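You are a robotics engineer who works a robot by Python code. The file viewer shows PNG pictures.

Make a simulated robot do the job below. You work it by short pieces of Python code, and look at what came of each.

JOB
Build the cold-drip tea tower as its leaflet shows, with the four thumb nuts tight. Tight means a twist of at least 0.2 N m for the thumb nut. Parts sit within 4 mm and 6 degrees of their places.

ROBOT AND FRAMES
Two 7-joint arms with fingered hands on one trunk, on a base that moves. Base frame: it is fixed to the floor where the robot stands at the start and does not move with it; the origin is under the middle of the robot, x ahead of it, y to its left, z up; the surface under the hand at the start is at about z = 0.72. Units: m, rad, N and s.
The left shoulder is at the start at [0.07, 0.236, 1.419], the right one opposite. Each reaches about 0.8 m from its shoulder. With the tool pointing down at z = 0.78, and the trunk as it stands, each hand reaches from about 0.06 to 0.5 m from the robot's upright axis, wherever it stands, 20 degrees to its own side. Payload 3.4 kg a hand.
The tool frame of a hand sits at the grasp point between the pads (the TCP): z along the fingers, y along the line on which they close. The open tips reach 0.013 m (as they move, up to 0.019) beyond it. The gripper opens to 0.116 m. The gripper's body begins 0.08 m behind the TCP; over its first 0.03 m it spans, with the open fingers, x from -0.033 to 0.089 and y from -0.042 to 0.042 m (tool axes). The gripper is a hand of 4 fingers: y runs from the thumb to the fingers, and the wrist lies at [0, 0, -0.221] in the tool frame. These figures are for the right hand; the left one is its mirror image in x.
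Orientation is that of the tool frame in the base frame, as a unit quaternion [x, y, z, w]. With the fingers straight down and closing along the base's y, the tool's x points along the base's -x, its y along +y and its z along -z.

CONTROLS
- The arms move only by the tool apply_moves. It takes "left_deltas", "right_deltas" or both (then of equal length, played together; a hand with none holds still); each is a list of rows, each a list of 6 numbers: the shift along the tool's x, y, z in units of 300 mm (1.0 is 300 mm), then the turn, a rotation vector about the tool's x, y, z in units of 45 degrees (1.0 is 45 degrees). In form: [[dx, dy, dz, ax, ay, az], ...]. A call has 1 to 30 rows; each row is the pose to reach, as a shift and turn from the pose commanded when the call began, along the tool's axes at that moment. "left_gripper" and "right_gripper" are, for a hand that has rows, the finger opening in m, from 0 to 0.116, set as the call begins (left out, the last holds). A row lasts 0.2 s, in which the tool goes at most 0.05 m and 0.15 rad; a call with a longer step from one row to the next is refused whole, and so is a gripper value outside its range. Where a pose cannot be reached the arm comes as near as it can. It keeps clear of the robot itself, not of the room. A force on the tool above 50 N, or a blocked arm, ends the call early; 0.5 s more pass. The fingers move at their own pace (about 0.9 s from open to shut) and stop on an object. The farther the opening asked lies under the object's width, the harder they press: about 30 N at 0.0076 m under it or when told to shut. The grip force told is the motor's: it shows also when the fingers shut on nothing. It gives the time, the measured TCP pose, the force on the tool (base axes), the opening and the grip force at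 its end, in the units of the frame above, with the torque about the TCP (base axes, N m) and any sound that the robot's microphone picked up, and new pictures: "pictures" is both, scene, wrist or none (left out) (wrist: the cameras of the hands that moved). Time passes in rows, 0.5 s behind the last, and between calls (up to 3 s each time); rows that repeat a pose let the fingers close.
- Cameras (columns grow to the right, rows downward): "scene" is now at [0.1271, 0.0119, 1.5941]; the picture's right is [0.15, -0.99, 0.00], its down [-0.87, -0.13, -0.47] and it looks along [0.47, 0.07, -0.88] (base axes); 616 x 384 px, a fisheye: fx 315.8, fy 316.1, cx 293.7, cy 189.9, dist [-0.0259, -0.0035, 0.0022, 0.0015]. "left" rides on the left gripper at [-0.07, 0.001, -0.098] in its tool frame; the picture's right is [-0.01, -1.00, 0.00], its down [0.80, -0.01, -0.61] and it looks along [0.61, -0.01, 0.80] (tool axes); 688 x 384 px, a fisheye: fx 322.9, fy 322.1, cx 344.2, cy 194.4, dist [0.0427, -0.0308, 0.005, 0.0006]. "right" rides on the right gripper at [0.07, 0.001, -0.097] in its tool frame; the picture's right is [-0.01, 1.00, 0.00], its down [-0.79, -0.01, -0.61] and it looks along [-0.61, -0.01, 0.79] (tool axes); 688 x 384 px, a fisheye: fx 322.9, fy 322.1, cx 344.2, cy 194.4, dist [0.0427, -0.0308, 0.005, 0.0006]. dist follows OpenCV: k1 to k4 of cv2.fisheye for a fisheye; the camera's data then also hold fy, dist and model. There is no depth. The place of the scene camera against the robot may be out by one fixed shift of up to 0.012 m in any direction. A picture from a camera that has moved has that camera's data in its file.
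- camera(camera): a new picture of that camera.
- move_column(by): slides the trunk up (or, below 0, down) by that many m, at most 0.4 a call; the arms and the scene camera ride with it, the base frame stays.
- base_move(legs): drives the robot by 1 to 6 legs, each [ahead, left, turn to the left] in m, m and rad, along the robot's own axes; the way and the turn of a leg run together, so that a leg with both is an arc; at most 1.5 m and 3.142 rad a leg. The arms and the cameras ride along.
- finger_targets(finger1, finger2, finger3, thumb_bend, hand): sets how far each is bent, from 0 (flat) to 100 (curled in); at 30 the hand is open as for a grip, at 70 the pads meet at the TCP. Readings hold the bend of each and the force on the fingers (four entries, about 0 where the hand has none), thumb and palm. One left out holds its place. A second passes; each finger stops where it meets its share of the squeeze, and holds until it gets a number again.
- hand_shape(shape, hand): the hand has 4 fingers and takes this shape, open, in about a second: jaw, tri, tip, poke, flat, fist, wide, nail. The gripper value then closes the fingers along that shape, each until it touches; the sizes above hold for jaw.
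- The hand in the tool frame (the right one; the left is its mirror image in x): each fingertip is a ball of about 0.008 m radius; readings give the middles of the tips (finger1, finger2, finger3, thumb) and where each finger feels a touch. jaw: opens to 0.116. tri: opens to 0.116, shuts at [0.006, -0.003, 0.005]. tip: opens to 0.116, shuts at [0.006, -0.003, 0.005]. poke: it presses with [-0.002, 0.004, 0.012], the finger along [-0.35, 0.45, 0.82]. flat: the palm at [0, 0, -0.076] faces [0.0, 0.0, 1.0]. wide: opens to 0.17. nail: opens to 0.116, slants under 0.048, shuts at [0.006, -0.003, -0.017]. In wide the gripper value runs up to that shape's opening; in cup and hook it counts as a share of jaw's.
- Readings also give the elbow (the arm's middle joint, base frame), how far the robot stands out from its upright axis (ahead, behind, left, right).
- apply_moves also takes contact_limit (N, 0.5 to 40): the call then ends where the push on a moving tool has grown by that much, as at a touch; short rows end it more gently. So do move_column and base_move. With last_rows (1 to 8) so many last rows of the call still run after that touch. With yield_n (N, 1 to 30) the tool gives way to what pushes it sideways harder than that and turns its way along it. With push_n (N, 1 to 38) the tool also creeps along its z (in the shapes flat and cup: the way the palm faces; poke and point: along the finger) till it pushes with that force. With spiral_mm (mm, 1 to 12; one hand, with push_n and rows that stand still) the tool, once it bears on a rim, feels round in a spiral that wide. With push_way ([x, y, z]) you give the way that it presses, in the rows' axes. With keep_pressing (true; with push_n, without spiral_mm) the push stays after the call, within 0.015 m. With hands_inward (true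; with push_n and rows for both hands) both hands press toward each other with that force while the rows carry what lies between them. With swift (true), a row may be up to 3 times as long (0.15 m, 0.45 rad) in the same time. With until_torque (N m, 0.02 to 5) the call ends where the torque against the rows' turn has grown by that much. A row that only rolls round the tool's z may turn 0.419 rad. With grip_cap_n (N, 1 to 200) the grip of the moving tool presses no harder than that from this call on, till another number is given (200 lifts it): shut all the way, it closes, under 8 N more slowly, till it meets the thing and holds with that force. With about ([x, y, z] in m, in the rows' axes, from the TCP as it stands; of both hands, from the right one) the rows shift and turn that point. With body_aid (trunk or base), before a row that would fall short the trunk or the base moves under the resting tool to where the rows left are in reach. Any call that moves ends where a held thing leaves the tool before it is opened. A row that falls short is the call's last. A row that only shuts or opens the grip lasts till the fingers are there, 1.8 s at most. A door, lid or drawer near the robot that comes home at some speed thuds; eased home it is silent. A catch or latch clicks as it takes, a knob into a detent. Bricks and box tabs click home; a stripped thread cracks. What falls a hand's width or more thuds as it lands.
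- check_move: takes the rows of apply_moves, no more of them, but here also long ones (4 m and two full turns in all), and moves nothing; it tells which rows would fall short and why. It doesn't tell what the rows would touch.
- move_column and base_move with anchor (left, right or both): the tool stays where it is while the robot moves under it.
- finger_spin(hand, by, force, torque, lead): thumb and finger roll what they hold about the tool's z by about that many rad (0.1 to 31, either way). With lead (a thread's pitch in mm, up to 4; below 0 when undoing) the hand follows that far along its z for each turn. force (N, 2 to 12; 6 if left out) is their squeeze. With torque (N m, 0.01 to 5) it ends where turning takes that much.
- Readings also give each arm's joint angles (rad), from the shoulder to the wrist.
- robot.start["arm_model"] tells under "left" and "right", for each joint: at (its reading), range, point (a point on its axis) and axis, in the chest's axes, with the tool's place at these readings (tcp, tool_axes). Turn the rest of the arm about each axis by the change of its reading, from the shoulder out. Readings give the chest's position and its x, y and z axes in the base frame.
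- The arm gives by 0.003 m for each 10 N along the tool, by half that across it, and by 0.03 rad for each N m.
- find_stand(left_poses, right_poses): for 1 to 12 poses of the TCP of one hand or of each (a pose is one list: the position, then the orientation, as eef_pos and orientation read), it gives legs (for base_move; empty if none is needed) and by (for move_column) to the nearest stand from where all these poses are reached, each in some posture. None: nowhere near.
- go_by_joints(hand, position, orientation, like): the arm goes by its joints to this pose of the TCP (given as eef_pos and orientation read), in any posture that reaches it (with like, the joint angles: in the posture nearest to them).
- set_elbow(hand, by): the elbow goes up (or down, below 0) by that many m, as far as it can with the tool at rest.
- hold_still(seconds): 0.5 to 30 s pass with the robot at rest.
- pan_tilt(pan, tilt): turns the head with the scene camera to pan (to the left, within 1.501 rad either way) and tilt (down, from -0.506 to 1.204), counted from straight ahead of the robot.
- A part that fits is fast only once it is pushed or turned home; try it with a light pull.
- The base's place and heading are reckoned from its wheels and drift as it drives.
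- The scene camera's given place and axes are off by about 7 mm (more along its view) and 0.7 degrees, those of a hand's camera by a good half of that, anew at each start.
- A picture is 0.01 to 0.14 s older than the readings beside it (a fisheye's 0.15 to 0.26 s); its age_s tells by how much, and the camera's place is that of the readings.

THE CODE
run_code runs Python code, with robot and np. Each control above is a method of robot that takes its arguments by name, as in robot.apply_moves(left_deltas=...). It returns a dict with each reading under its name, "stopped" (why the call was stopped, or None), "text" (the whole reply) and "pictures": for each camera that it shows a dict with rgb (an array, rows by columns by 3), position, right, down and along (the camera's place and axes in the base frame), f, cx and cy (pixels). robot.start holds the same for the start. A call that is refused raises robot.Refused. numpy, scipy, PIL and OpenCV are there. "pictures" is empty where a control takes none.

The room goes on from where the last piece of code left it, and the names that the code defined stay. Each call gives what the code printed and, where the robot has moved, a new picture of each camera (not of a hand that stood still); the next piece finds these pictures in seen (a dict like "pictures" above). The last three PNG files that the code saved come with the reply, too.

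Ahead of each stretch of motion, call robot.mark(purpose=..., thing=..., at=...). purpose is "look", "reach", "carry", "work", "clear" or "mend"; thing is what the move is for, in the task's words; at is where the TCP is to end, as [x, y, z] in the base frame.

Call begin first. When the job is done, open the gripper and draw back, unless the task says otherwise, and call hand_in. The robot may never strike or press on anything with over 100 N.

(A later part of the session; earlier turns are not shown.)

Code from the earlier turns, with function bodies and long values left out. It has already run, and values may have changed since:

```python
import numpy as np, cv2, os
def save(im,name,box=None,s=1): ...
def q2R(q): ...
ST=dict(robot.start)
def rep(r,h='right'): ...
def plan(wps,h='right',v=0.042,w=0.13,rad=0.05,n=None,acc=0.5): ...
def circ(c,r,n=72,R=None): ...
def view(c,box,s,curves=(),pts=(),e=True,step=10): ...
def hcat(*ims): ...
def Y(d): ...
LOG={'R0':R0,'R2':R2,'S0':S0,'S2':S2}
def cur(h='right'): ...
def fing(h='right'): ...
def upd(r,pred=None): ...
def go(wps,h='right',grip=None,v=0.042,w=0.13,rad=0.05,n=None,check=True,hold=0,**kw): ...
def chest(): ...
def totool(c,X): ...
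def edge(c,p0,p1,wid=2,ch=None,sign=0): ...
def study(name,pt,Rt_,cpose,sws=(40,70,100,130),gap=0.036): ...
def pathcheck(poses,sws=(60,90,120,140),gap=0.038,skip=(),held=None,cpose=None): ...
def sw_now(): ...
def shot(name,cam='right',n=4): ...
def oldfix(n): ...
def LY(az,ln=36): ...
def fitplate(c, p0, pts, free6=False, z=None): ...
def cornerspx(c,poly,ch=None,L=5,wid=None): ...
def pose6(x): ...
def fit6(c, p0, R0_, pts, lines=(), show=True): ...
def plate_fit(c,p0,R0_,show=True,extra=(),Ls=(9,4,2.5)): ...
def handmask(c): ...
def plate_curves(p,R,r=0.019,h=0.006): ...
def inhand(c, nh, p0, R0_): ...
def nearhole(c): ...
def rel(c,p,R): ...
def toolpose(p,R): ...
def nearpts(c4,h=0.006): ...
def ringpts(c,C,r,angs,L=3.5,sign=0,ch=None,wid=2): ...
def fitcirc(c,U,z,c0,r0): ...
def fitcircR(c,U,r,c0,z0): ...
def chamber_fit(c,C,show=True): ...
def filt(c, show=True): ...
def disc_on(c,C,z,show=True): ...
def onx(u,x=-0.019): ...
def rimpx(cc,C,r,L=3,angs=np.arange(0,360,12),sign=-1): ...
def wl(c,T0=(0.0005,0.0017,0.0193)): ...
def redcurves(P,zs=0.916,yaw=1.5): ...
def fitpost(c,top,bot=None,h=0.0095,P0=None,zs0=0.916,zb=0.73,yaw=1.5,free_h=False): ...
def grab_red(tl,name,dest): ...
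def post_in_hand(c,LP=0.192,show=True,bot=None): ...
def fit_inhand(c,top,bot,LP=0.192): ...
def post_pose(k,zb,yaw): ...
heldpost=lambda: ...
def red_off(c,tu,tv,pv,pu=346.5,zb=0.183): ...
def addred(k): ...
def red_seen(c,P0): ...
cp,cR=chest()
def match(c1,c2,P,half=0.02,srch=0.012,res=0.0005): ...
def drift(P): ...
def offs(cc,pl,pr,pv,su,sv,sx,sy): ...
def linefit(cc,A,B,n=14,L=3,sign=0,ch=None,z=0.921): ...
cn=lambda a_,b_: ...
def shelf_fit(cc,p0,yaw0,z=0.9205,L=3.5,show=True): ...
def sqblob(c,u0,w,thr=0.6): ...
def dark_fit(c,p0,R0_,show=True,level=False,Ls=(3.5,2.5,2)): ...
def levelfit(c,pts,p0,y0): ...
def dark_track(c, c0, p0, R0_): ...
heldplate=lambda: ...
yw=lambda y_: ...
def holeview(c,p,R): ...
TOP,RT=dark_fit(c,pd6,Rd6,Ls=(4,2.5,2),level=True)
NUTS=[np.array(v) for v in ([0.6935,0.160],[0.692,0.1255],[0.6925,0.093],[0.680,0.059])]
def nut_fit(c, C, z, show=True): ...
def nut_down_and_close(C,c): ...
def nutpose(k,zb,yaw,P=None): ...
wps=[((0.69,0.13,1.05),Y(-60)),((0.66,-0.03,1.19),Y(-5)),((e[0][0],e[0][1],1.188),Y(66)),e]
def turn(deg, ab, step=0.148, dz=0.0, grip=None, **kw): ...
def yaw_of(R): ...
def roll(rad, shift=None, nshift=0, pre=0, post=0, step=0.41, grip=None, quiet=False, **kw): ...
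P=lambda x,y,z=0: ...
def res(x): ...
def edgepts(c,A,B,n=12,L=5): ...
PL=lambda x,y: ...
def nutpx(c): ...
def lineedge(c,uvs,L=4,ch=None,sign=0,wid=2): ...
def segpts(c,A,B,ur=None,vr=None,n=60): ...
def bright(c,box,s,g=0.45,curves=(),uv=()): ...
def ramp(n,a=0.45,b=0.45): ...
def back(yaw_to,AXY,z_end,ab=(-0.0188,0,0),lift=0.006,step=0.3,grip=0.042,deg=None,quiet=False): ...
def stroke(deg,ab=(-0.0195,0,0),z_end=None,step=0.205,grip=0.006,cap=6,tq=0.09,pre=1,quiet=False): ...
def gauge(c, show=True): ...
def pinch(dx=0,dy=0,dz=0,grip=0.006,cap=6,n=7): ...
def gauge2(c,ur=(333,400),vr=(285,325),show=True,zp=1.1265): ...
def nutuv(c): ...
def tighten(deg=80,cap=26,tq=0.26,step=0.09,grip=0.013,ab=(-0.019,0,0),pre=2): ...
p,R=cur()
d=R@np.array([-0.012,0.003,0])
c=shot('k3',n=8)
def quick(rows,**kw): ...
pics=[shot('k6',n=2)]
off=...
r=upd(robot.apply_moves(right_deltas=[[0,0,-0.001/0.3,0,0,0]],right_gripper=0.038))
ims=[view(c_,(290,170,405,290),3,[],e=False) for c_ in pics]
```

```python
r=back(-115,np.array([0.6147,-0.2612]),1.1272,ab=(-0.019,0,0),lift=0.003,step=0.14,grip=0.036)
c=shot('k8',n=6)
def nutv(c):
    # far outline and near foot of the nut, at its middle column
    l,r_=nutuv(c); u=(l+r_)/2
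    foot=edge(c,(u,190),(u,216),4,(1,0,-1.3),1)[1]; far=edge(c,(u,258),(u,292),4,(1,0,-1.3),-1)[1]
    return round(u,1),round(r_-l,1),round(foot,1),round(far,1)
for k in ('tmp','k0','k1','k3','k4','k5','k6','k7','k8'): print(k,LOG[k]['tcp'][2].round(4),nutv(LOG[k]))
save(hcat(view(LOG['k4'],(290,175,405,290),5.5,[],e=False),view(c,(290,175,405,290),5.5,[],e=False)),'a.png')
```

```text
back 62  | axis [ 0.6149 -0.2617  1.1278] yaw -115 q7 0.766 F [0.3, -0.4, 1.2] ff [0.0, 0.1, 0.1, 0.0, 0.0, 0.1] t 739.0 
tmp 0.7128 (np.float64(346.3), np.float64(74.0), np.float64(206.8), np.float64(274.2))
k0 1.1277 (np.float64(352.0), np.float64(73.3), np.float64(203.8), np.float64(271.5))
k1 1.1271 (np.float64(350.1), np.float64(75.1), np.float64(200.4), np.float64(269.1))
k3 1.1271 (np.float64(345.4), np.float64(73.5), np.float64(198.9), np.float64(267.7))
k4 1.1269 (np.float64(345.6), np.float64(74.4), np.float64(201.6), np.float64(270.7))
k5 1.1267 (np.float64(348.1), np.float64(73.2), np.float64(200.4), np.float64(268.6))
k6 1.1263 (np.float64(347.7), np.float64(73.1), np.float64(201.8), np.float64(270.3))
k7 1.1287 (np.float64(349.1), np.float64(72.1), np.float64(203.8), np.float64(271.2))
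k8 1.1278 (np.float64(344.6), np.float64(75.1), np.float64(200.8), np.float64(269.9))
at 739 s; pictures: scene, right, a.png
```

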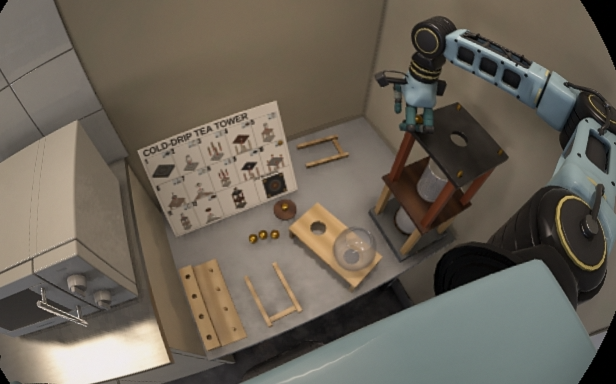

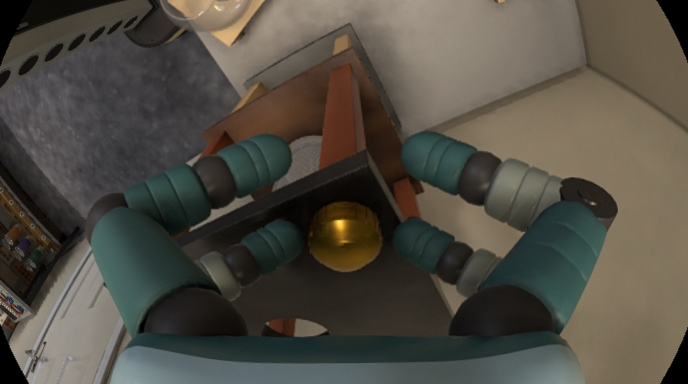

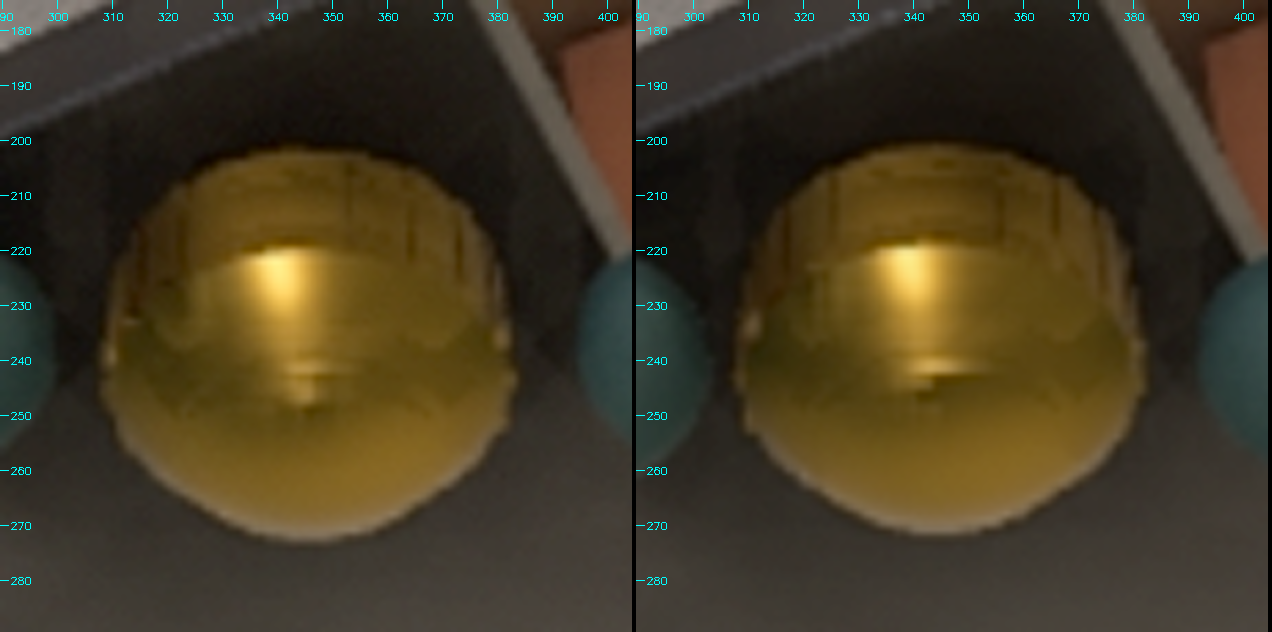

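```python
rows=[[-0.0004/0.3,-0.0007/0.3,dz/0.3,0,0,0] for dz in (0.0008,0.0016,0.0024,0.0032,0.004)]
r=upd(robot.apply_moves(right_deltas=rows,contact_limit=1.5)); rep(r); print(ST['right_finger forces'],r.get('right_touch'))
c=shot('k9',n=3); print(nutv(c)); pics=[c]
def twist(deg=42,cap=17,tq=0.25,step=0.055,grip=0.010):
    n=int(np.ceil(np.radians(deg)/step)); f=np.arange(1,n+1)/n
    rows=[[0,0,0,0,0,a/45] for a in (0.15,0.3,0.45)]+[[0,0,0,0,0,float((0.45+deg*a)/45)] for a in f]
    return quick(rows,about=[-0.019,0,0],until_torque=tq,right_gripper=grip,grip_cap_n=cap)
r,off,Tn=twist()
print(r.get('right_touch'))
if abs(off)<0.002: quick([[0.]*6])
r=upd(robot.apply_moves(right_deltas=[[0,0,-0.002/0.3,0,0,0]],right_gripper=0.038)); rep(r)
pics.append(shot('k10',n=4))
save(hcat(*[view(c_,(290,170,405,290),3,[],e=False) for c_ in pics]),'a.png')
```

```text
stopped None | p [ 0.6215 -0.2444  1.1239] rv [  -0.2   -0.1 -115.2] F [-0.4, 0.9, 1.4] T [0.03, 0.04, -0.01] gap 0.0345 grip 0.0 elbow [0.3263, -0.316, 1.3886] t 740.3
[0.0, 0.2, 0.8, 0.0, 0.1, 0.0] [None, None, [-0.017, -0.0238, -0.0079], None]
(np.float64(348.3), np.float64(74.3), np.float64(207.6), np.float64(276.9))
t 742.8 stopped in row 9 (right hand): the torque grew by the amount yaw -130.0 Tnut 0.20 F [ 0.7  0.2 -0.9] grip 17.0 ff [0.0, 16.0, 14.9, 0.0, 0.1, 0.1] off 0.0004 dz 0.0006 tips [-0.0191, 0.0183, -0.0182] [-0.0185, -0.0183, -0.018] 
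[None, [-0.0188, 0.0127, -0.0176], [-0.0179, -0.0129, -0.0173], None]
t 743.1  yaw -129.9 Tnut 0.17 F [ 1.3  0.  -0.1] grip 17.7 ff [0.0, 16.0, 14.9, 0.1, 0.0, 0.0] off 0.0002 dz -0.0000 tips [-0.0191, 0.0183, -0.0182] [-0.0185, -0.0183, -0.018] 
stopped None | p [ 0.624  -0.2469  1.1264] rv [  -0.1   -0.  -130.2] F [-0.2, -1.1, 0.3] T [0.01, 0.0, 0.0] gap 0.0381 grip 0.0 elbow [0.3296, -0.3129, 1.389] t 743.9
at 744 s; pictures: scene, right, a.png
```

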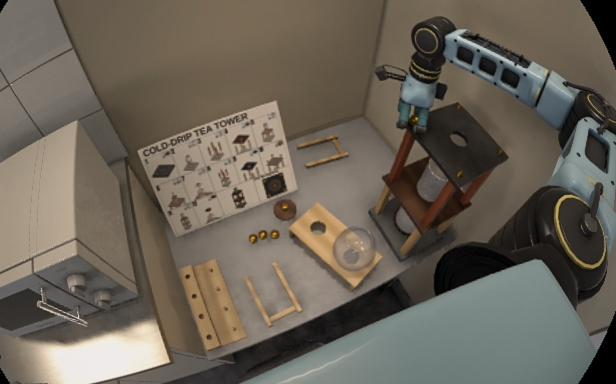

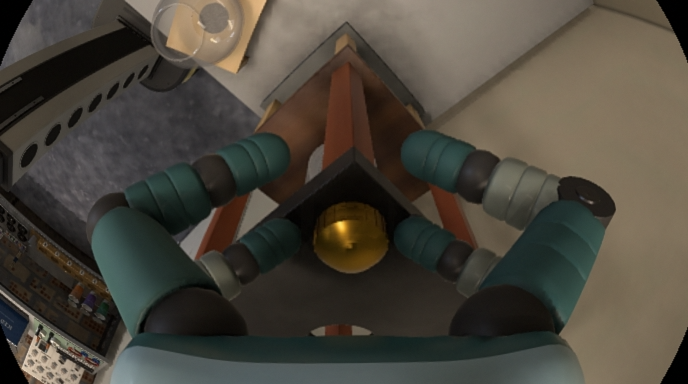

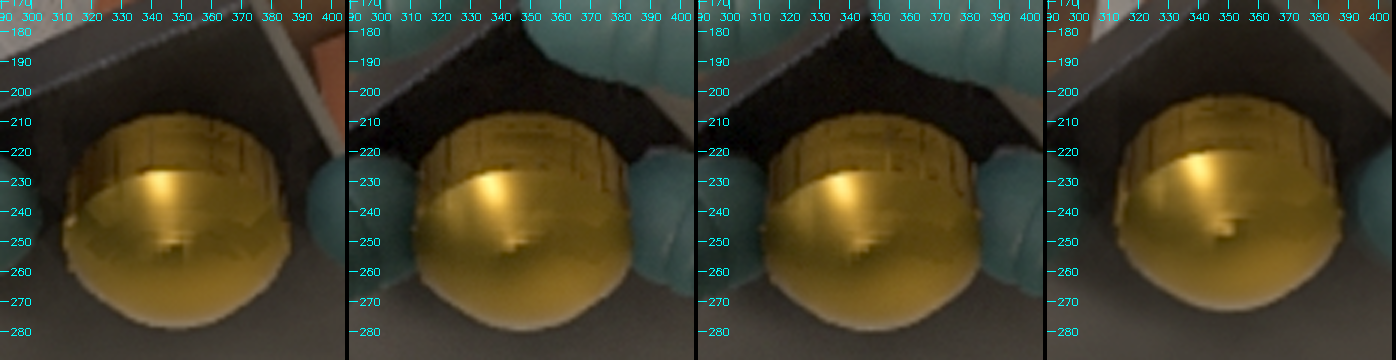

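```python
c=LOG['k10']; u,w,foot,far=nutv(c); print(u,w,foot,far)
def centre_corr(c):
    u,w,foot,far=nutv(c); z=c['tcp'][2]
    return (201.4-(foot+2000*(z-1.127)))/1.85*0.001,(u-347.5)*0.00037
dx,dy=centre_corr(c); print(dx,dy)
def touch_down(dx,dy,zc=1.1235):
    d=cur()[0][2]-zc; n=max(3,int(np.ceil(d/0.0009)))
    rows=[[float(dx/0.3),float(dy/0.3),float(d*(i+1)/n/0.3),0,0,0] for i in range(n)]
    r=upd(robot.apply_moves(right_deltas=rows,contact_limit=1.5)); rep(r); print(ST['right_finger forces']); return r
touch_down(dx,dy)
c=shot('k11',n=3); print(nutv(c)); pics=[c]
assert abs(nutv(c)[2]-207.6)<2.5
r,off,Tn=twist(deg=30,cap=20,tq=0.31)
r=upd(robot.apply_moves(right_deltas=[[0,0,-0.003/0.3,0,0,0]],right_gripper=0.038)); rep(r)
pics.append(shot('k12',n=4))
save(hcat(*[view(c_,(290,170,405,290),3,[],e=False) for c_ in pics]),'a.png')
```

```text
349.8 76.0 201.7 271.2
0.0005069292164917848 0.0008510000000000042
stopped stopped in row 4 (right hand): the force on the tool changed by as much as was asked; the commanded pose now lies on the row's line, as far along as the tool got | p [ 0.6273 -0.2472  1.125 ] rv [  -0.2   -0.2 -130.3] F [1.0, 0.2, 0.0] T [-0.01, -0.01, -0.04] gap 0.0384 grip 0.1 elbow [0.3312, -0.3089, 1.3882] t 745.6
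[0.0, 0.1, 0.1, 0.0, 0.0, 0.0]
(np.float64(345.7), np.float64(74.6), np.float64(206.6), np.float64(275.1))
t 749.1  yaw -160.4 Tnut -0.00 F [3.2 1.  3.1] grip 0.0 ff [0.1, 24.0, 23.7, 0.1, 0.0, 0.1] off -0.0007 dz 0.0014 tips [-0.019, 0.0169, -0.0152] [-0.0187, -0.0182, -0.015] 
stopped None | p [ 0.63   -0.2568  1.1261] rv [  -0.1   -0.1 -160.8] F [-1.4, -1.1, -3.8] T [0.05, -0.08, 0.04] gap 0.034 grip 0.0 elbow [0.3308, -0.3111, 1.3884] t 750.0
at 750 s; pictures: scene, right, a.png
```

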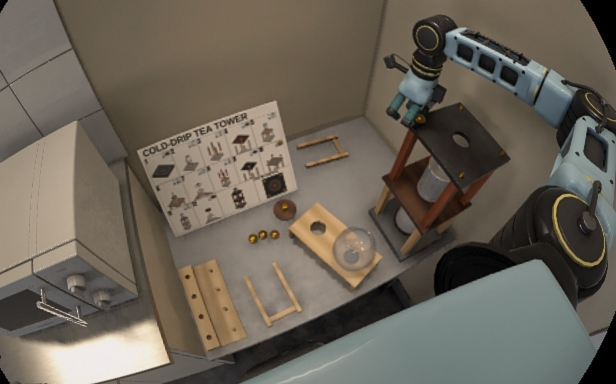

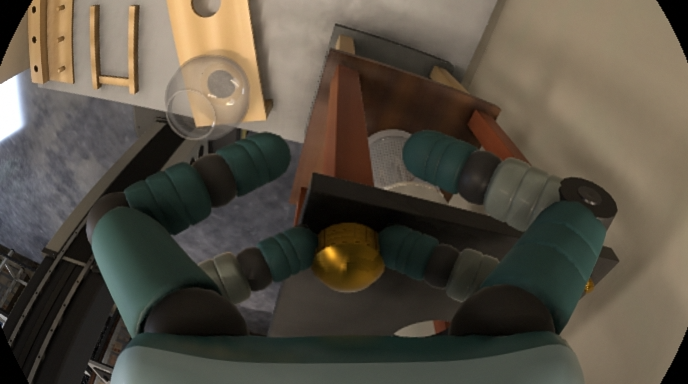

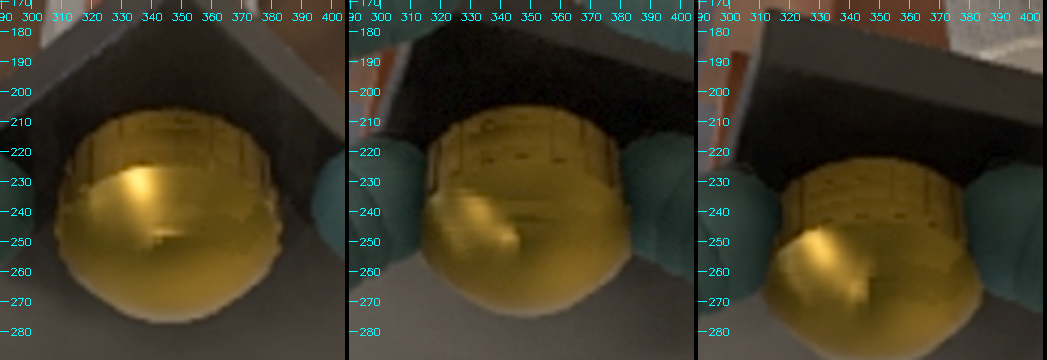

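```python
print(r['text'][r['text'].find('right_eef_pos'):][:1500])
c=shot('k13',n=10); s=shot('k13s','scene',n=8)
save(hcat(bright(c,(240,170,450,310),4),view(s,(380,80,530,200),4.67,plate_curves(TOP,RT),e=False)[:560]),'a.png')
save(hcat(bright(LOG['k11'],(280,185,415,300),5),bright(pics[1],(280,185,415,300),5)),'b.png')
```

```text
right_eef_pos: [0.631, -0.257, 1.1263]
right_orientation: [0.986, 0.167, 0.0, 0.0]
right_wrist_force: [-1.4, -1.1, -3.8]
right_ft_torque: [0.05, -0.08, 0.04]
right_finger_gap: 0.034
right_grip_force: 0.0
right_shape: nail
right_bend: [61.0, 69.0, 69.0, 48.0]
right_finger forces: [0.1, 7.7, 7.4, 0.0, 0.0, 0.0]
right_fingertips: [[0.0192, 0.0263, -0.0162], [-0.0186, 0.0179, -0.0209], [-0.0185, -0.0178, -0.0209], [0.0194, -0.0254, -0.0163]]
right_touch: [-, [-0.0195, 0.0126, -0.0202], [-0.0201, -0.0126, -0.0207], -]
right_joint angles: [1.511, 1.51, -1.646, 1.695, 1.548, -1.438, 1.518]
right_elbow: [0.3308, -0.3111, 1.3884]
right joints allow a turn about the tool's z of: [1.396, -4.538]
trunk travel left (down, up): [-0.9, 0.04]
robot x, y, heading: [0.1676, 0.181, 0.093]
stands out: [0.513, 0.263, 0.509, 0.562]
chest position: [0.1718, 0.1822, 1.3934]
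chest axes: [[0.9953, 0.0963, -0.0013], [-0.0963, 0.9954, 0.0009], [0.0013, -0.0008, 1.0]]
head pan, tilt: [-0.501, 1.0]
at 750 s; pictures: a.png, b.png
```

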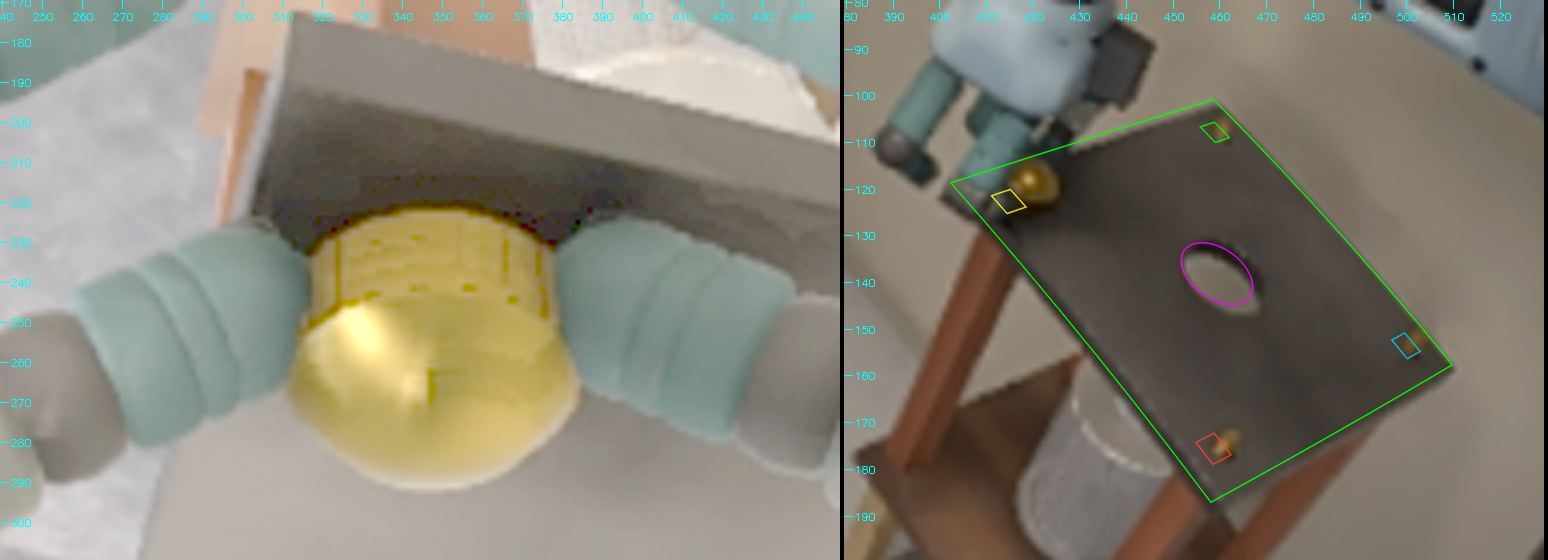

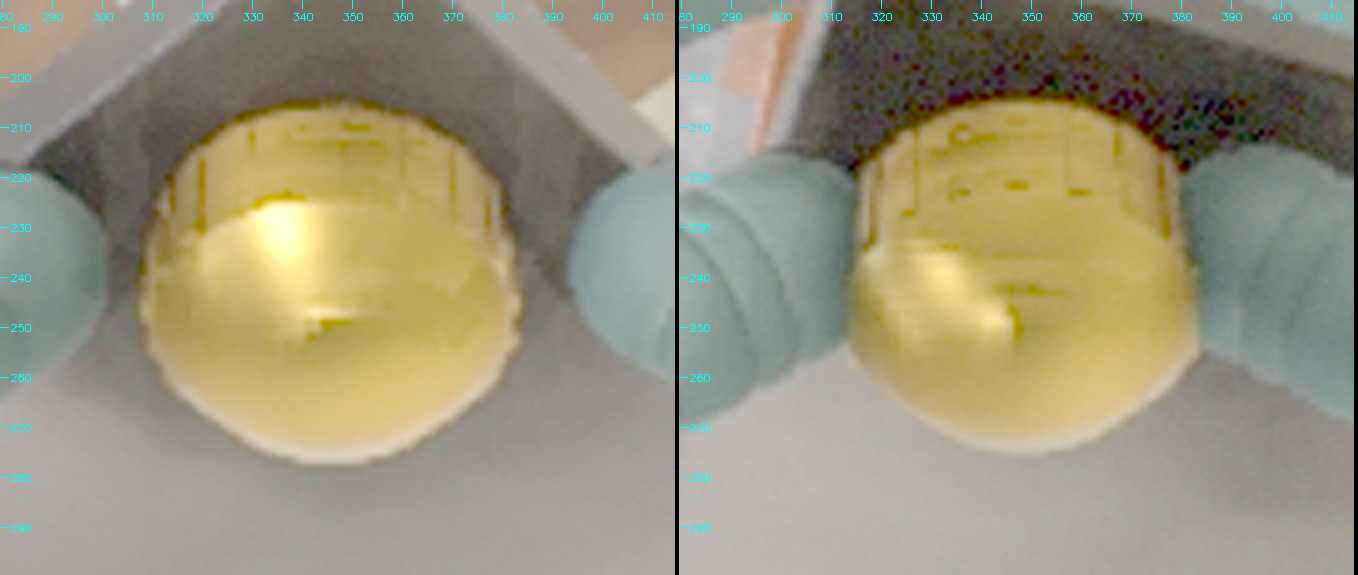

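```python
robot.mark(purpose='clear',thing='thumb nut',at=[float(v) for v in cur()[0]+[0,0,0.001]])
r=upd(robot.apply_moves(right_deltas=[[0,0,-0.001/0.3,0,0,0]]*4,right_gripper=0.046)); rep(r); ST['right_touch']=r.get('right_touch'); fing(); print(r.get('sound'),r.get('right_mean force'))
c=shot('k14',n=8); s=shot('k14s','scene',n=8); print(nutv(c))
save(hcat(bright(c,(240,160,450,300),4),view(s,(380,80,530,200),4.67,plate_curves(TOP,RT),e=False)[:560]),'a.png')
```

```text
stopped None | p [ 0.6314 -0.2563  1.1274] rv [  -0.1   -0.2 -160.8] F [1.0, -0.3, -0.1] T [0.0, -0.01, -0.01] gap 0.0452 grip 0.0 elbow [0.3338, -0.3145, 1.3874] t 751.6
{'right_finger_gap': 0.0452, 'right_shape': 'nail', 'right_bend': [59.0, 58.0, 59.0, 48.0], 'right_finger forces': [0.0, 0.1, 0.0, 0.0, 0.0, 0.1], 'right_fingertips': [[0.0187, 0.0279, -0.0144], [-0.0185, 0.027, -0.015], [-0.0192, -0.0278, -0.0137], [0.0188, -0.0278, -0.0139]], 'right_touch': None}
None [-0.16, -0.02, -0.2]
(np.float64(345.4), np.float64(73.5), np.float64(200.0), np.float64(268.5))
at 752 s; pictures: scene, right, a.png
```

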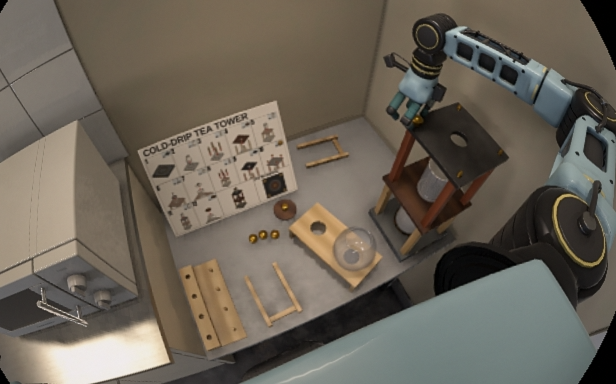

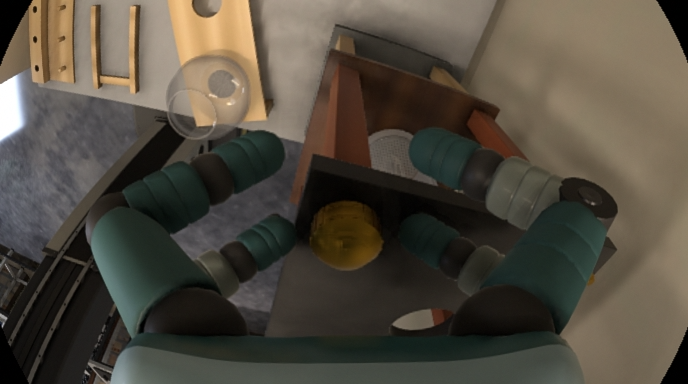

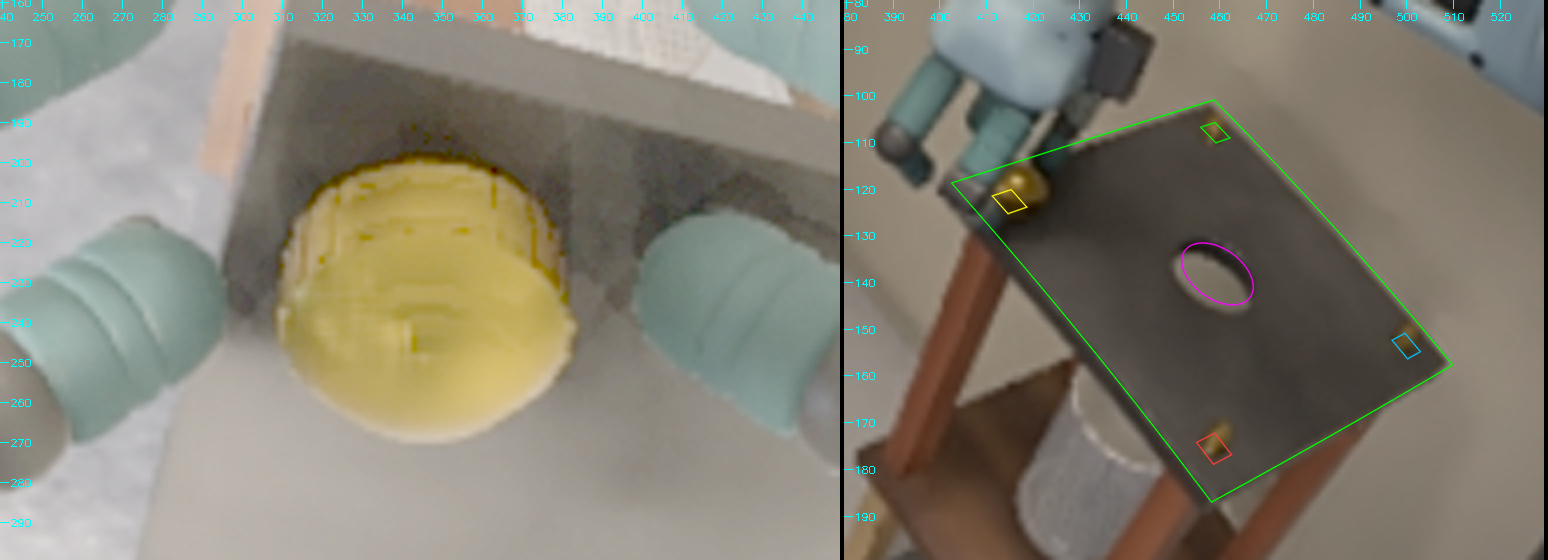

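```python
print([k for k in ST if not k.startswith(('left','right','stopped in'))])
robot.mark(purpose='work',thing='thumb nut',at=[0.6215,-0.2444,1.124])
r=back(-115,np.array([0.6140,-0.2618]),1.1272,ab=(-0.019,0,0),lift=0.002,step=0.14,grip=0.036)
c=shot('k15',n=5); print(nutv(c)); dx,dy=centre_corr(c); print(dx,dy)
assert abs(dx)<0.004 and abs(dy)<0.004
touch_down(dx,dy,zc=1.1238)
c=shot('k16',n=3); print(nutv(c)); pics=[c]
assert abs(nutv(c)[2]-207.3)<2.2
r,off,Tn=twist(deg=26,cap=17,tq=0.26); TX=r['text']
r=upd(robot.apply_moves(right_deltas=[[0,0,-0.002/0.3,0,0,0]]*2,right_gripper=0.044)); rep(r); print(ST['right_finger forces'])
pics.append(shot('k17',n=4))
save(hcat(*[view(c_,(290,170,405,290),3,[],e=False) for c_ in pics]),'a.png'); print(TX[-500:])
```

```text
['stopped', 'text', 'clock', 'trunk travel left (down, up)', 'robot x, y, heading', 'stands out', 'chest position', 'chest axes', 'head pan, tilt', 'pictures', 'arm_model', 'fingers rolled', 'strokes']
back 46  | axis [ 0.6159 -0.2609  1.1287] yaw -115 q7 0.771 F [-0.1, -0.2, -1.0] ff [0.1, 0.0, 0.0, 0.0, 0.1, 0.0] t 754.1 
(np.float64(343.8), np.float64(73.5), np.float64(201.6), np.float64(269.4))
-0.001819124075853284 -0.0013689999999999959
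stopped stopped in row 6 (right hand): the force on the tool changed by as much as was asked; the commanded pose now lies on the row's line, as far along as the tool got | p [ 0.6217 -0.2449  1.1244] rv [  -0.4   -0.4 -115.2] F [0.4, 0.0, 0.7] T [-0.02, -0.02, 0.02] gap 0.0347 grip 0.0 elbow [0.327, -0.3139, 1.3891] t 756.0
[0.0, 0.1, 0.1, 0.0, 0.0, 0.0]
(np.float64(348.4), np.float64(74.1), np.float64(206.9), np.float64(276.6))
t 759.0 stopped in row 10 (right hand): the torque grew by the amoun yaw -131.8 Tnut 0.22 F [-0.2  0.8 -1.4] grip 17.2 ff [0.0, 15.9, 15.9, 0.0, 0.0, 0.0] off -0.0004 dz -0.0003 tips [-0.0191, 0.0185, -0.018] [-0.0188, -0.0189, -0.0178] 
stopped None | p [ 0.6256 -0.2475  1.1259] rv [  -0.4   -0.3 -132.3] F [-1.6, -0.1, 1.9] T [-0.05, 0.03, 0.01] gap 0.044 grip 0.1 elbow [0.3293, -0.3131, 1.3893] t 760.0
[0.1, 0.6, 0.8, 0.1, 0.0, 0.0]
t_elbow: [0.3301, -0.3126, 1.3878]
right joints allow a turn about the tool's z of: [1.92, -4.014]
trunk travel left (down, up): [-0.9, 0.04]
robot x, y, heading: [0.1676, 0.1811, 0.093]
stands out: [0.493, 0.263, 0.51, 0.563]
chest position: [0.1701, 0.1811, 1.3934]
chest axes: [[0.9953, 0.0965, -0.0014], [-0.0965, 0.9953, 0.0004], [0.0014, -0.0002, 1.0]]
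head pan, tilt: [-0.501, 1.0]
stopped in row 10 (right hand): the torque grew by the amount asked; the commanded pose is now the measured one
at 760 s; pictures: scene, right, a.png
```

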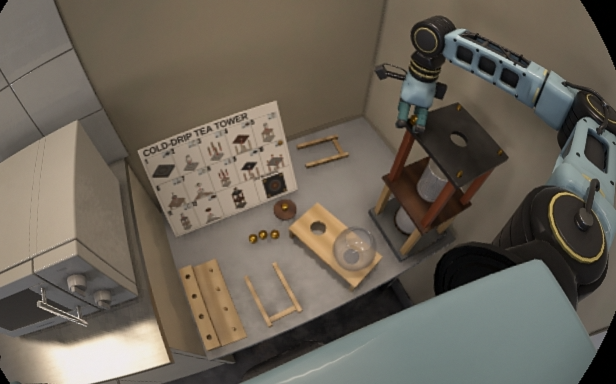

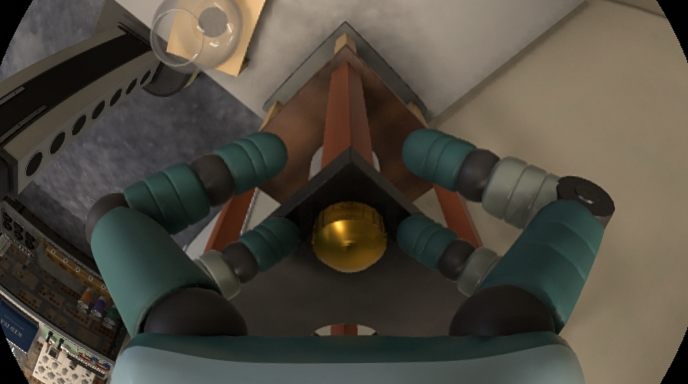

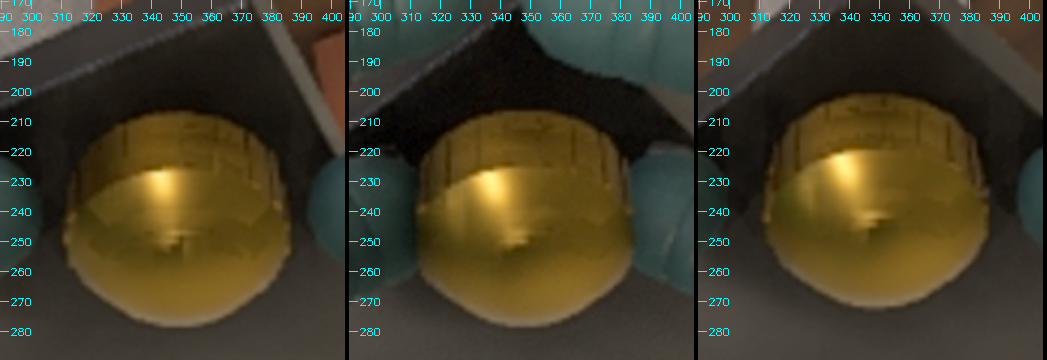

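```python
sw_now()
cp=chest()
for k in ('NR','FR','NL'):
    for yaw in ((-38,-90,-142) if k!='NL' else (60,-90,-250)):
        p_,R_=nutpose(k,1.1316,yaw); study(k+' %d'%yaw,p_,R_,cp,sws=(70,90,110),gap=0.02)
p,R=cur()
hov=np.r_[NUTS[1]+[0,0.019-0.002],0.93]
wps=[(p+[0,0,0.045],R),((0.645,-0.18,1.19),Y(-115)),((0.69,0.05,1.08),Y(-95)),(hov,Y(-90))]
pathcheck(plan(wps,rad=[0.02,0.05,0.05]),sws=(70,90))
```

```text
Traceback (most recent call last):
  File "code251", line 1, in <module>
    sw_now()
    ~~~~~~^^
  File "code51", line 22, in sw_now
    A=armpts(ST['right_joint angles'],chest()); print('swivel %.0f'%swivel(A[1],A[3],A[5]),'d %.3f'%np.linalg.norm(A[5]-A[1]),'arm',clear(*armspheres(A)),ST['right_joint angles'])
                                                                                                                                           ~~~~~~~~~~^^^
  File "code47", line 39, in armspheres
    X=np.vstack([segpts(A[1],A[3]),segpts(A[3],A[5])]); rr=np.r_[np.linspace(0.07,0.055,12),np.linspace(0.055,0.04,12)]
                 ~~~~~~^^^^^^^^^^^
TypeError: segpts() missing 1 required positional argument: 'B'
at 760 s; pictures: none, as the robot has not moved
```

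```python
_segimg=segpts
def segpts(*a,**k):
    if isinstance(a[0],dict): return _segimg(*a,**k)
    n=a[2] if len(a)>2 else k.get('n',12)
    return np.array(a[0])+(np.array(a[1])-np.array(a[0]))*np.linspace(0,1,n)[:,None]
sw_now()
cp=chest()
for k in ('NR','FR','NL'):
    for yaw in ((-38,-90,-142) if k!='NL' else (60,-90,-250)):
        p_,R_=nutpose(k,1.1316,yaw); study(k+' %d'%yaw,p_,R_,cp,sws=(70,90,110),gap=0.02)
p,R=cur()
hov=np.r_[NUTS[1]+[0,0.019-0.002],0.93]
wps=[(p+[0,0,0.045],R),((0.645,-0.18,1.19),Y(-115)),((0.69,0.05,1.08),Y(-95)),(hov,Y(-90))]
pathcheck(plan(wps,rad=[0.02,0.05,0.05]),sws=(70,90))
```

```text
swivel 94 d 0.418 arm wall 0.118 redFL 0.170 top 0.182 [1.449, 1.518, -1.581, 1.733, 1.539, -1.447, 1.052]
NR -38 hand: redNR 0.004 top 0.006 wall 0.014
   sw 70 err 0.000 d 0.407 [ 2.18  2.22 -1.97  1.79  1.25 -1.75 -1.19] elbow [ 0.17 -0.29  1.3 ] wall 0.040 redNR 0.167
   sw 90 err 0.000 d 0.407 [ 1.7   2.13 -1.77  1.79  1.48 -1.49 -1.14] elbow [ 0.16 -0.3   1.37] wall 0.040 redNR 0.168
   sw 110 err 0.000 d 0.407 [ 1.15  2.11 -1.51  1.79  1.72 -1.23 -1.15] elbow [ 0.18 -0.31  1.44] wall 0.040 redNR 0.168
NR -90 hand: redNR 0.003 top 0.006 wall 0.026
   sw 70 err 0.000 d 0.408 [ 2.21  2.18 -2.01  1.78  1.25 -1.74 -0.25] elbow [ 0.18 -0.3   1.3 ] wall 0.047 redNR 0.165
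   sw 90 err 0.000 d 0.408 [ 1.71  2.08 -1.78  1.78  1.49 -1.49 -0.19] elbow [ 0.18 -0.31  1.37] wall 0.047 redNR 0.168
   sw 110 err 0.000 d 0.408 [ 1.11  2.07 -1.47  1.78  1.72 -1.24 -0.2 ] elbow [ 0.19 -0.31  1.44] wall 0.047 redNR 0.168
NR -142 hand: redNR 0.004 top 0.006 wall 0.011
   sw 70 err 0.000 d 0.423 [ 2.27  2.12 -2.06  1.71  1.24 -1.74  0.65] elbow [ 0.2  -0.3   1.31] wall 0.038 redNR 0.162
   sw 90 err 0.000 d 0.423 [ 1.73  2.02 -1.8   1.71  1.49 -1.49  0.7 ] elbow [ 0.19 -0.31  1.37] wall 0.038 redNR 0.168
   sw 110 err 0.000 d 0.423 [ 1.08  2.01 -1.43  1.71  1.74 -1.24  0.69] elbow [ 0.21 -0.31  1.44] wall 0.038 redNR 0.168
FR -38 hand: redFR 0.003 top 0.006 wall 0.013
   sw 70 err 0.000 d 0.493 [-0.    1.28  0.22  1.31  1.23 -1.69 -1.13] elbow [ 0.31 -0.31  1.32] wall 0.038 top 0.155
   sw 90 err 0.000 d 0.493 [-0.24  1.5   0.18  1.31  1.52 -1.49 -1.09] elbow [ 0.31 -0.32  1.37] wall 0.038 redFR 0.168
   sw 110 err 0.000 d 0.493 [-0.18  1.72 -0.16  1.31  1.8  -1.29 -1.1 ] elbow [ 0.32 -0.31  1.42] wall 0.038 redFR 0.168
FR -90 hand: redFR 0.003 top 0.006 wall 0.025
   sw 70 err 0.000 d 0.499 [ 0.18  1.28  0.03  1.27  1.23 -1.68 -0.2 ] elbow [ 0.33 -0.3   1.32] wall 0.045 top 0.154
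   sw 90 err 0.000 d 0.499 [ 0.45  1.49 -0.51  1.27  1.52 -1.49 -0.16] elbow [ 0.32 -0.31  1.37] wall 0.045 redFR 0.168
   sw 110 err 0.000 d 0.499 [-0.51  1.73  0.18  1.27  1.81 -1.3  -0.18] elbow [ 0.33 -0.31  1.42] wall 0.045 redFR 0.168
FR -142 hand: redFR 0.004 top 0.006 wall 0.010
   sw 70 err 0.000 d 0.515 [ 0.43  1.27 -0.21  1.15  1.22 -1.67  0.66] elbow [ 0.34 -0.3   1.33] wall 0.037 redNL 0.154
   sw 90 err 0.000 d 0.515 [ 0.97  1.44 -1.02  1.15  1.52 -1.49  0.7 ] elbow [ 0.34 -0.31  1.37] wall 0.037 redFR 0.168
   sw 110 err 0.001 d 0.516 [ 2.24  1.38 -2.57  1.15  1.82 -1.32  0.68] elbow [ 0.35 -0.31  1.42] wall 0.037 redFR 0.168
NL 60 hand: redNL 0.003 top 0.006 redNR 0.083
   sw 70 err 0.000 d 0.308 [ 2.16  2.3  -2.06  2.22  1.25 -1.78 -2.53] elbow [ 0.15 -0.28  1.29] wall 0.157 redNL 0.164
   sw 90 err 0.000 d 0.308 [ 1.67  2.18 -1.79  2.22  1.44 -1.49 -2.47] elbow [ 0.15 -0.3   1.37] wall 0.138 redNL 0.168
   sw 110 err 0.000 d 0.308 [ 1.09  2.17 -1.44  2.22  1.62 -1.19 -2.46] elbow [ 0.17 -0.3   1.46] wall 0.137 redNL 0.168
NL -90 hand: redNL 0.004 top 0.006 redFL 0.087
   sw 70 err 0.000 d 0.288 [ 2.2   2.25 -2.14  2.3   1.25 -1.79  0.22] elbow [ 0.17 -0.29  1.29] wall 0.152 redNL 0.161
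   sw 90 err 0.000 d 0.288 [ 1.67  2.12 -1.81  2.3   1.43 -1.49  0.29] elbow [ 0.17 -0.31  1.38] wall 0.131 redNL 0.168
   sw 110 err 0.000 d 0.288 [ 1.02  2.11 -1.37  2.3   1.6  -1.19  0.31] elbow [ 0.19 -0.3   1.46] wall 0.132 redNL 0.168
NL -250 hand: redNL 0.003 top 0.006 redFL 0.081
   sw 70 err 0.000 d 0.320 [-0.94  0.9   1.04  2.17  1.25 -1.78  2.89] elbow [ 0.17 -0.29  1.29] wall 0.149 redNL 0.161
   sw 90 err 0.021 d 0.324 [-1.15  0.99  1.14  2.16  1.34 -1.64  2.94] elbow [ 0.17 -0.3   1.33] wall 0.136 redNL 0.163
   sw 110 err 0.000 d 0.320 [ 1.05  2.11 -1.39  2.17  1.63 -1.2   2.97] elbow [ 0.19 -0.31  1.46] wall 0.131 redNL 0.168
hand: redFL 0.021 top 0.023 redNL 0.110 redFR 0.112
 arm 70 redNL 0.111 top 0.119 wall 0.130
 arm 90 wall 0.119 top 0.165 redNL 0.168
 d 0.405..0.532 16 rows every row is in reach
at 760 s; pictures: scene
```

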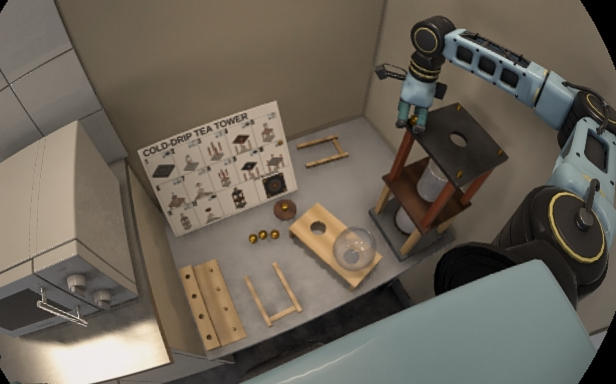

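```python
robot.mark(purpose='reach',thing='thumb nut',at=[0.692,0.1425,0.713])
r=go(wps,grip=0.038,rad=[0.02,0.05,0.05])
print(ST['chest position'])
r=upd(robot.move_column(by=-0.153)); rep(r); print(ST['chest position'])
c=shot('n2a',n=5); C=nut_fit(c,NUTS[1],0.7295)
save(view(c,(250,60,450,260),4.5,[circ(C,0.0134)],e=False),'a.png')
```

```text
stopped None | p [0.6929 0.1433 0.9303] rv [ -0.   -0.1 -90. ] F [0.3, 0.0, 0.5] T [-0.03, -0.02, 0.0] gap 0.0372 grip 0.0 elbow [0.5097, -0.0709, 1.2809] t 764.5
[0.171, 0.1848, 1.3922]
stopped None | p [0.6939 0.1432 0.7785] rv [ -0.1  -0.2 -90.1] F [0.0, -0.2, -0.4] T [-0.01, 0.02, 0.0] gap 0.0372 grip 0.0 elbow [0.5124, -0.0705, 1.1267] t 766.9
[0.1713, 0.1818, 1.2411]
nut [0.6934 0.1221 0.0138] res 0.0001 tool [-0.0209 -0.0005  0.0491]
at 767 s; pictures: scene, right, left, a.png
```

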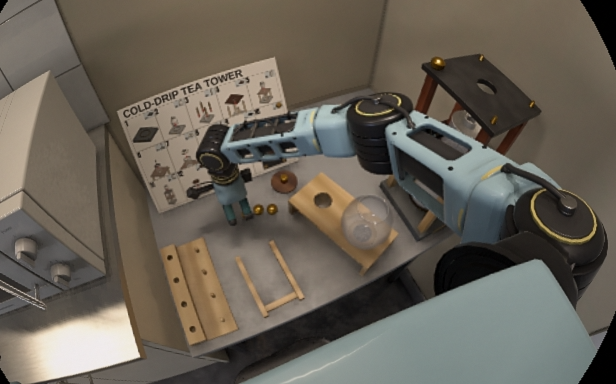

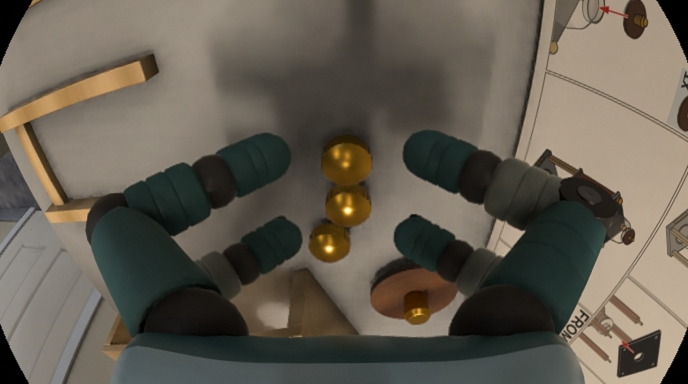

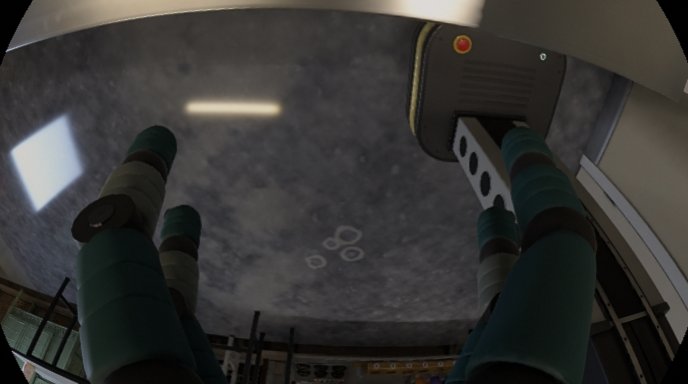

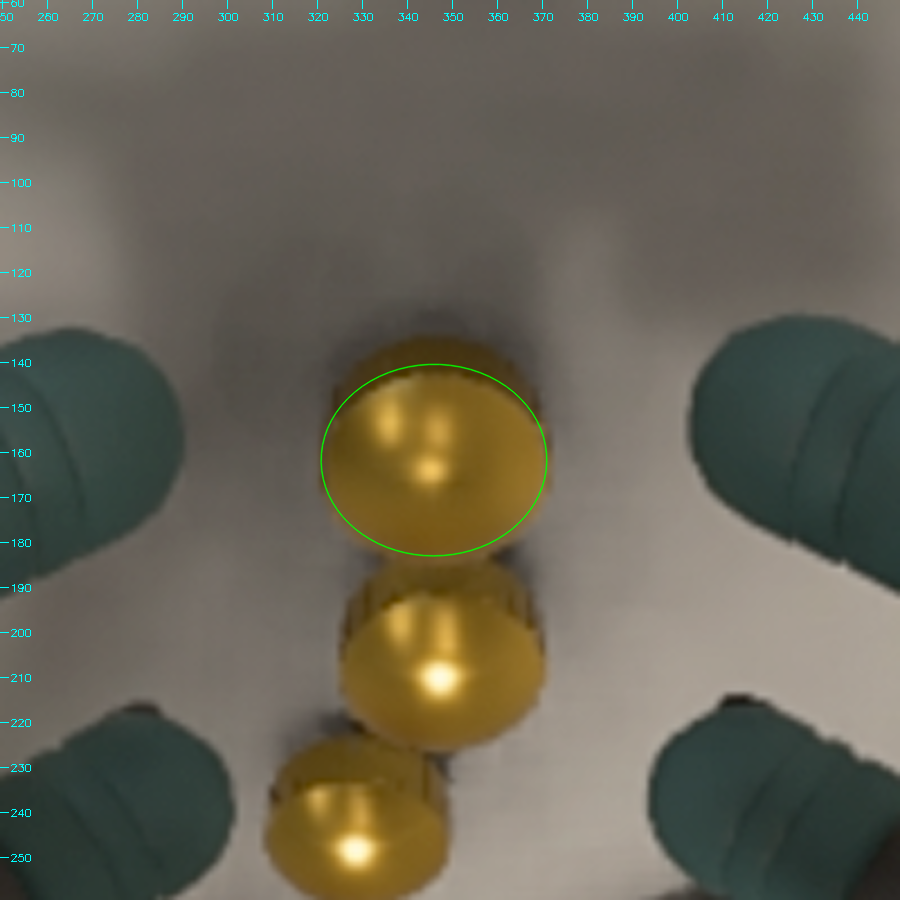

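```python
tl=totool(c,C)[0]; p,R=cur(); d=R@np.array([tl[0]+0.0183,tl[1]+0.0003,0])
r=go([((p[0]+d[0],p[1]+d[1],0.722),Y(-90))],v=0.02)
c=shot('n2b',n=4); C=nut_fit(c,C,0.7295)
C=nut_down_and_close(C,c); print(nutv(LOG['tmp']))
c=shot('n2c',n=3); print(nutv(c))
save(view(c,(270,170,420,300),4.5,[],e=False),'a.png')
```

```text
stopped None | p [0.6937 0.1404 0.7213] rv [  0.1   0.1 -90.1] F [0.5, 0.0, -0.6] T [-0.04, -0.01, -0.01] gap 0.0372 grip 0.0 elbow [0.4956, -0.0394, 1.0951] t 768.4
nut [0.694  0.1205 0.0134] res 0.0002 tool [-0.0199  0.0004 -0.0083]
stopped stopped in row 5 (right hand): the force on the tool changed by as much as was asked; the commanded pose now lies on the row's line, as far along as the tool got | p [0.6934 0.1396 0.7141] rv [  0.2   0.1 -90.1] F [0.5, 0.0, 0.5] T [0.0, 0.01, 0.01] gap 0.0373 grip 0.1 elbow [0.4906, -0.0325, 1.094] t 770.0
nut [0.6926 0.1202 0.0135] res 0.0001 tool [-0.0194 -0.0008 -0.0155]
stopped None | p [0.6936 0.1396 0.714 ] rv [  0.3   0.1 -90.1] F [-0.1, -0.8, -0.8] T [0.03, 0.01, -0.02] gap 0.0218 grip 6.3 elbow [0.4906, -0.0325, 1.094] t 775.1
{'right_finger_gap': 0.0218, 'right_shape': 'nail', 'right_bend': [71.0, 67.0, 67.0, 48.0], 'right_finger forces': [0.0, 4.4, 4.3, 0.0, 0.1, 0.1], 'right_fingertips': [[0.0191, 0.0151, -0.0197], [-0.0197, 0.0196, -0.0182], [-0.0187, -0.0188, -0.0181], [0.0188, -0.0166, -0.0192]], 'right_touch': [None, [-0.0181, 0.0124, -0.0179], [-0.0181, -0.0136, -0.0182], None]}
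(np.float64(346.2), np.float64(73.9), np.float64(205.4), np.float64(274.2))
(np.float64(348.2), np.float64(71.4), np.float64(207.0), np.float64(276.1))
at 775 s; pictures: scene, right, a.png
```

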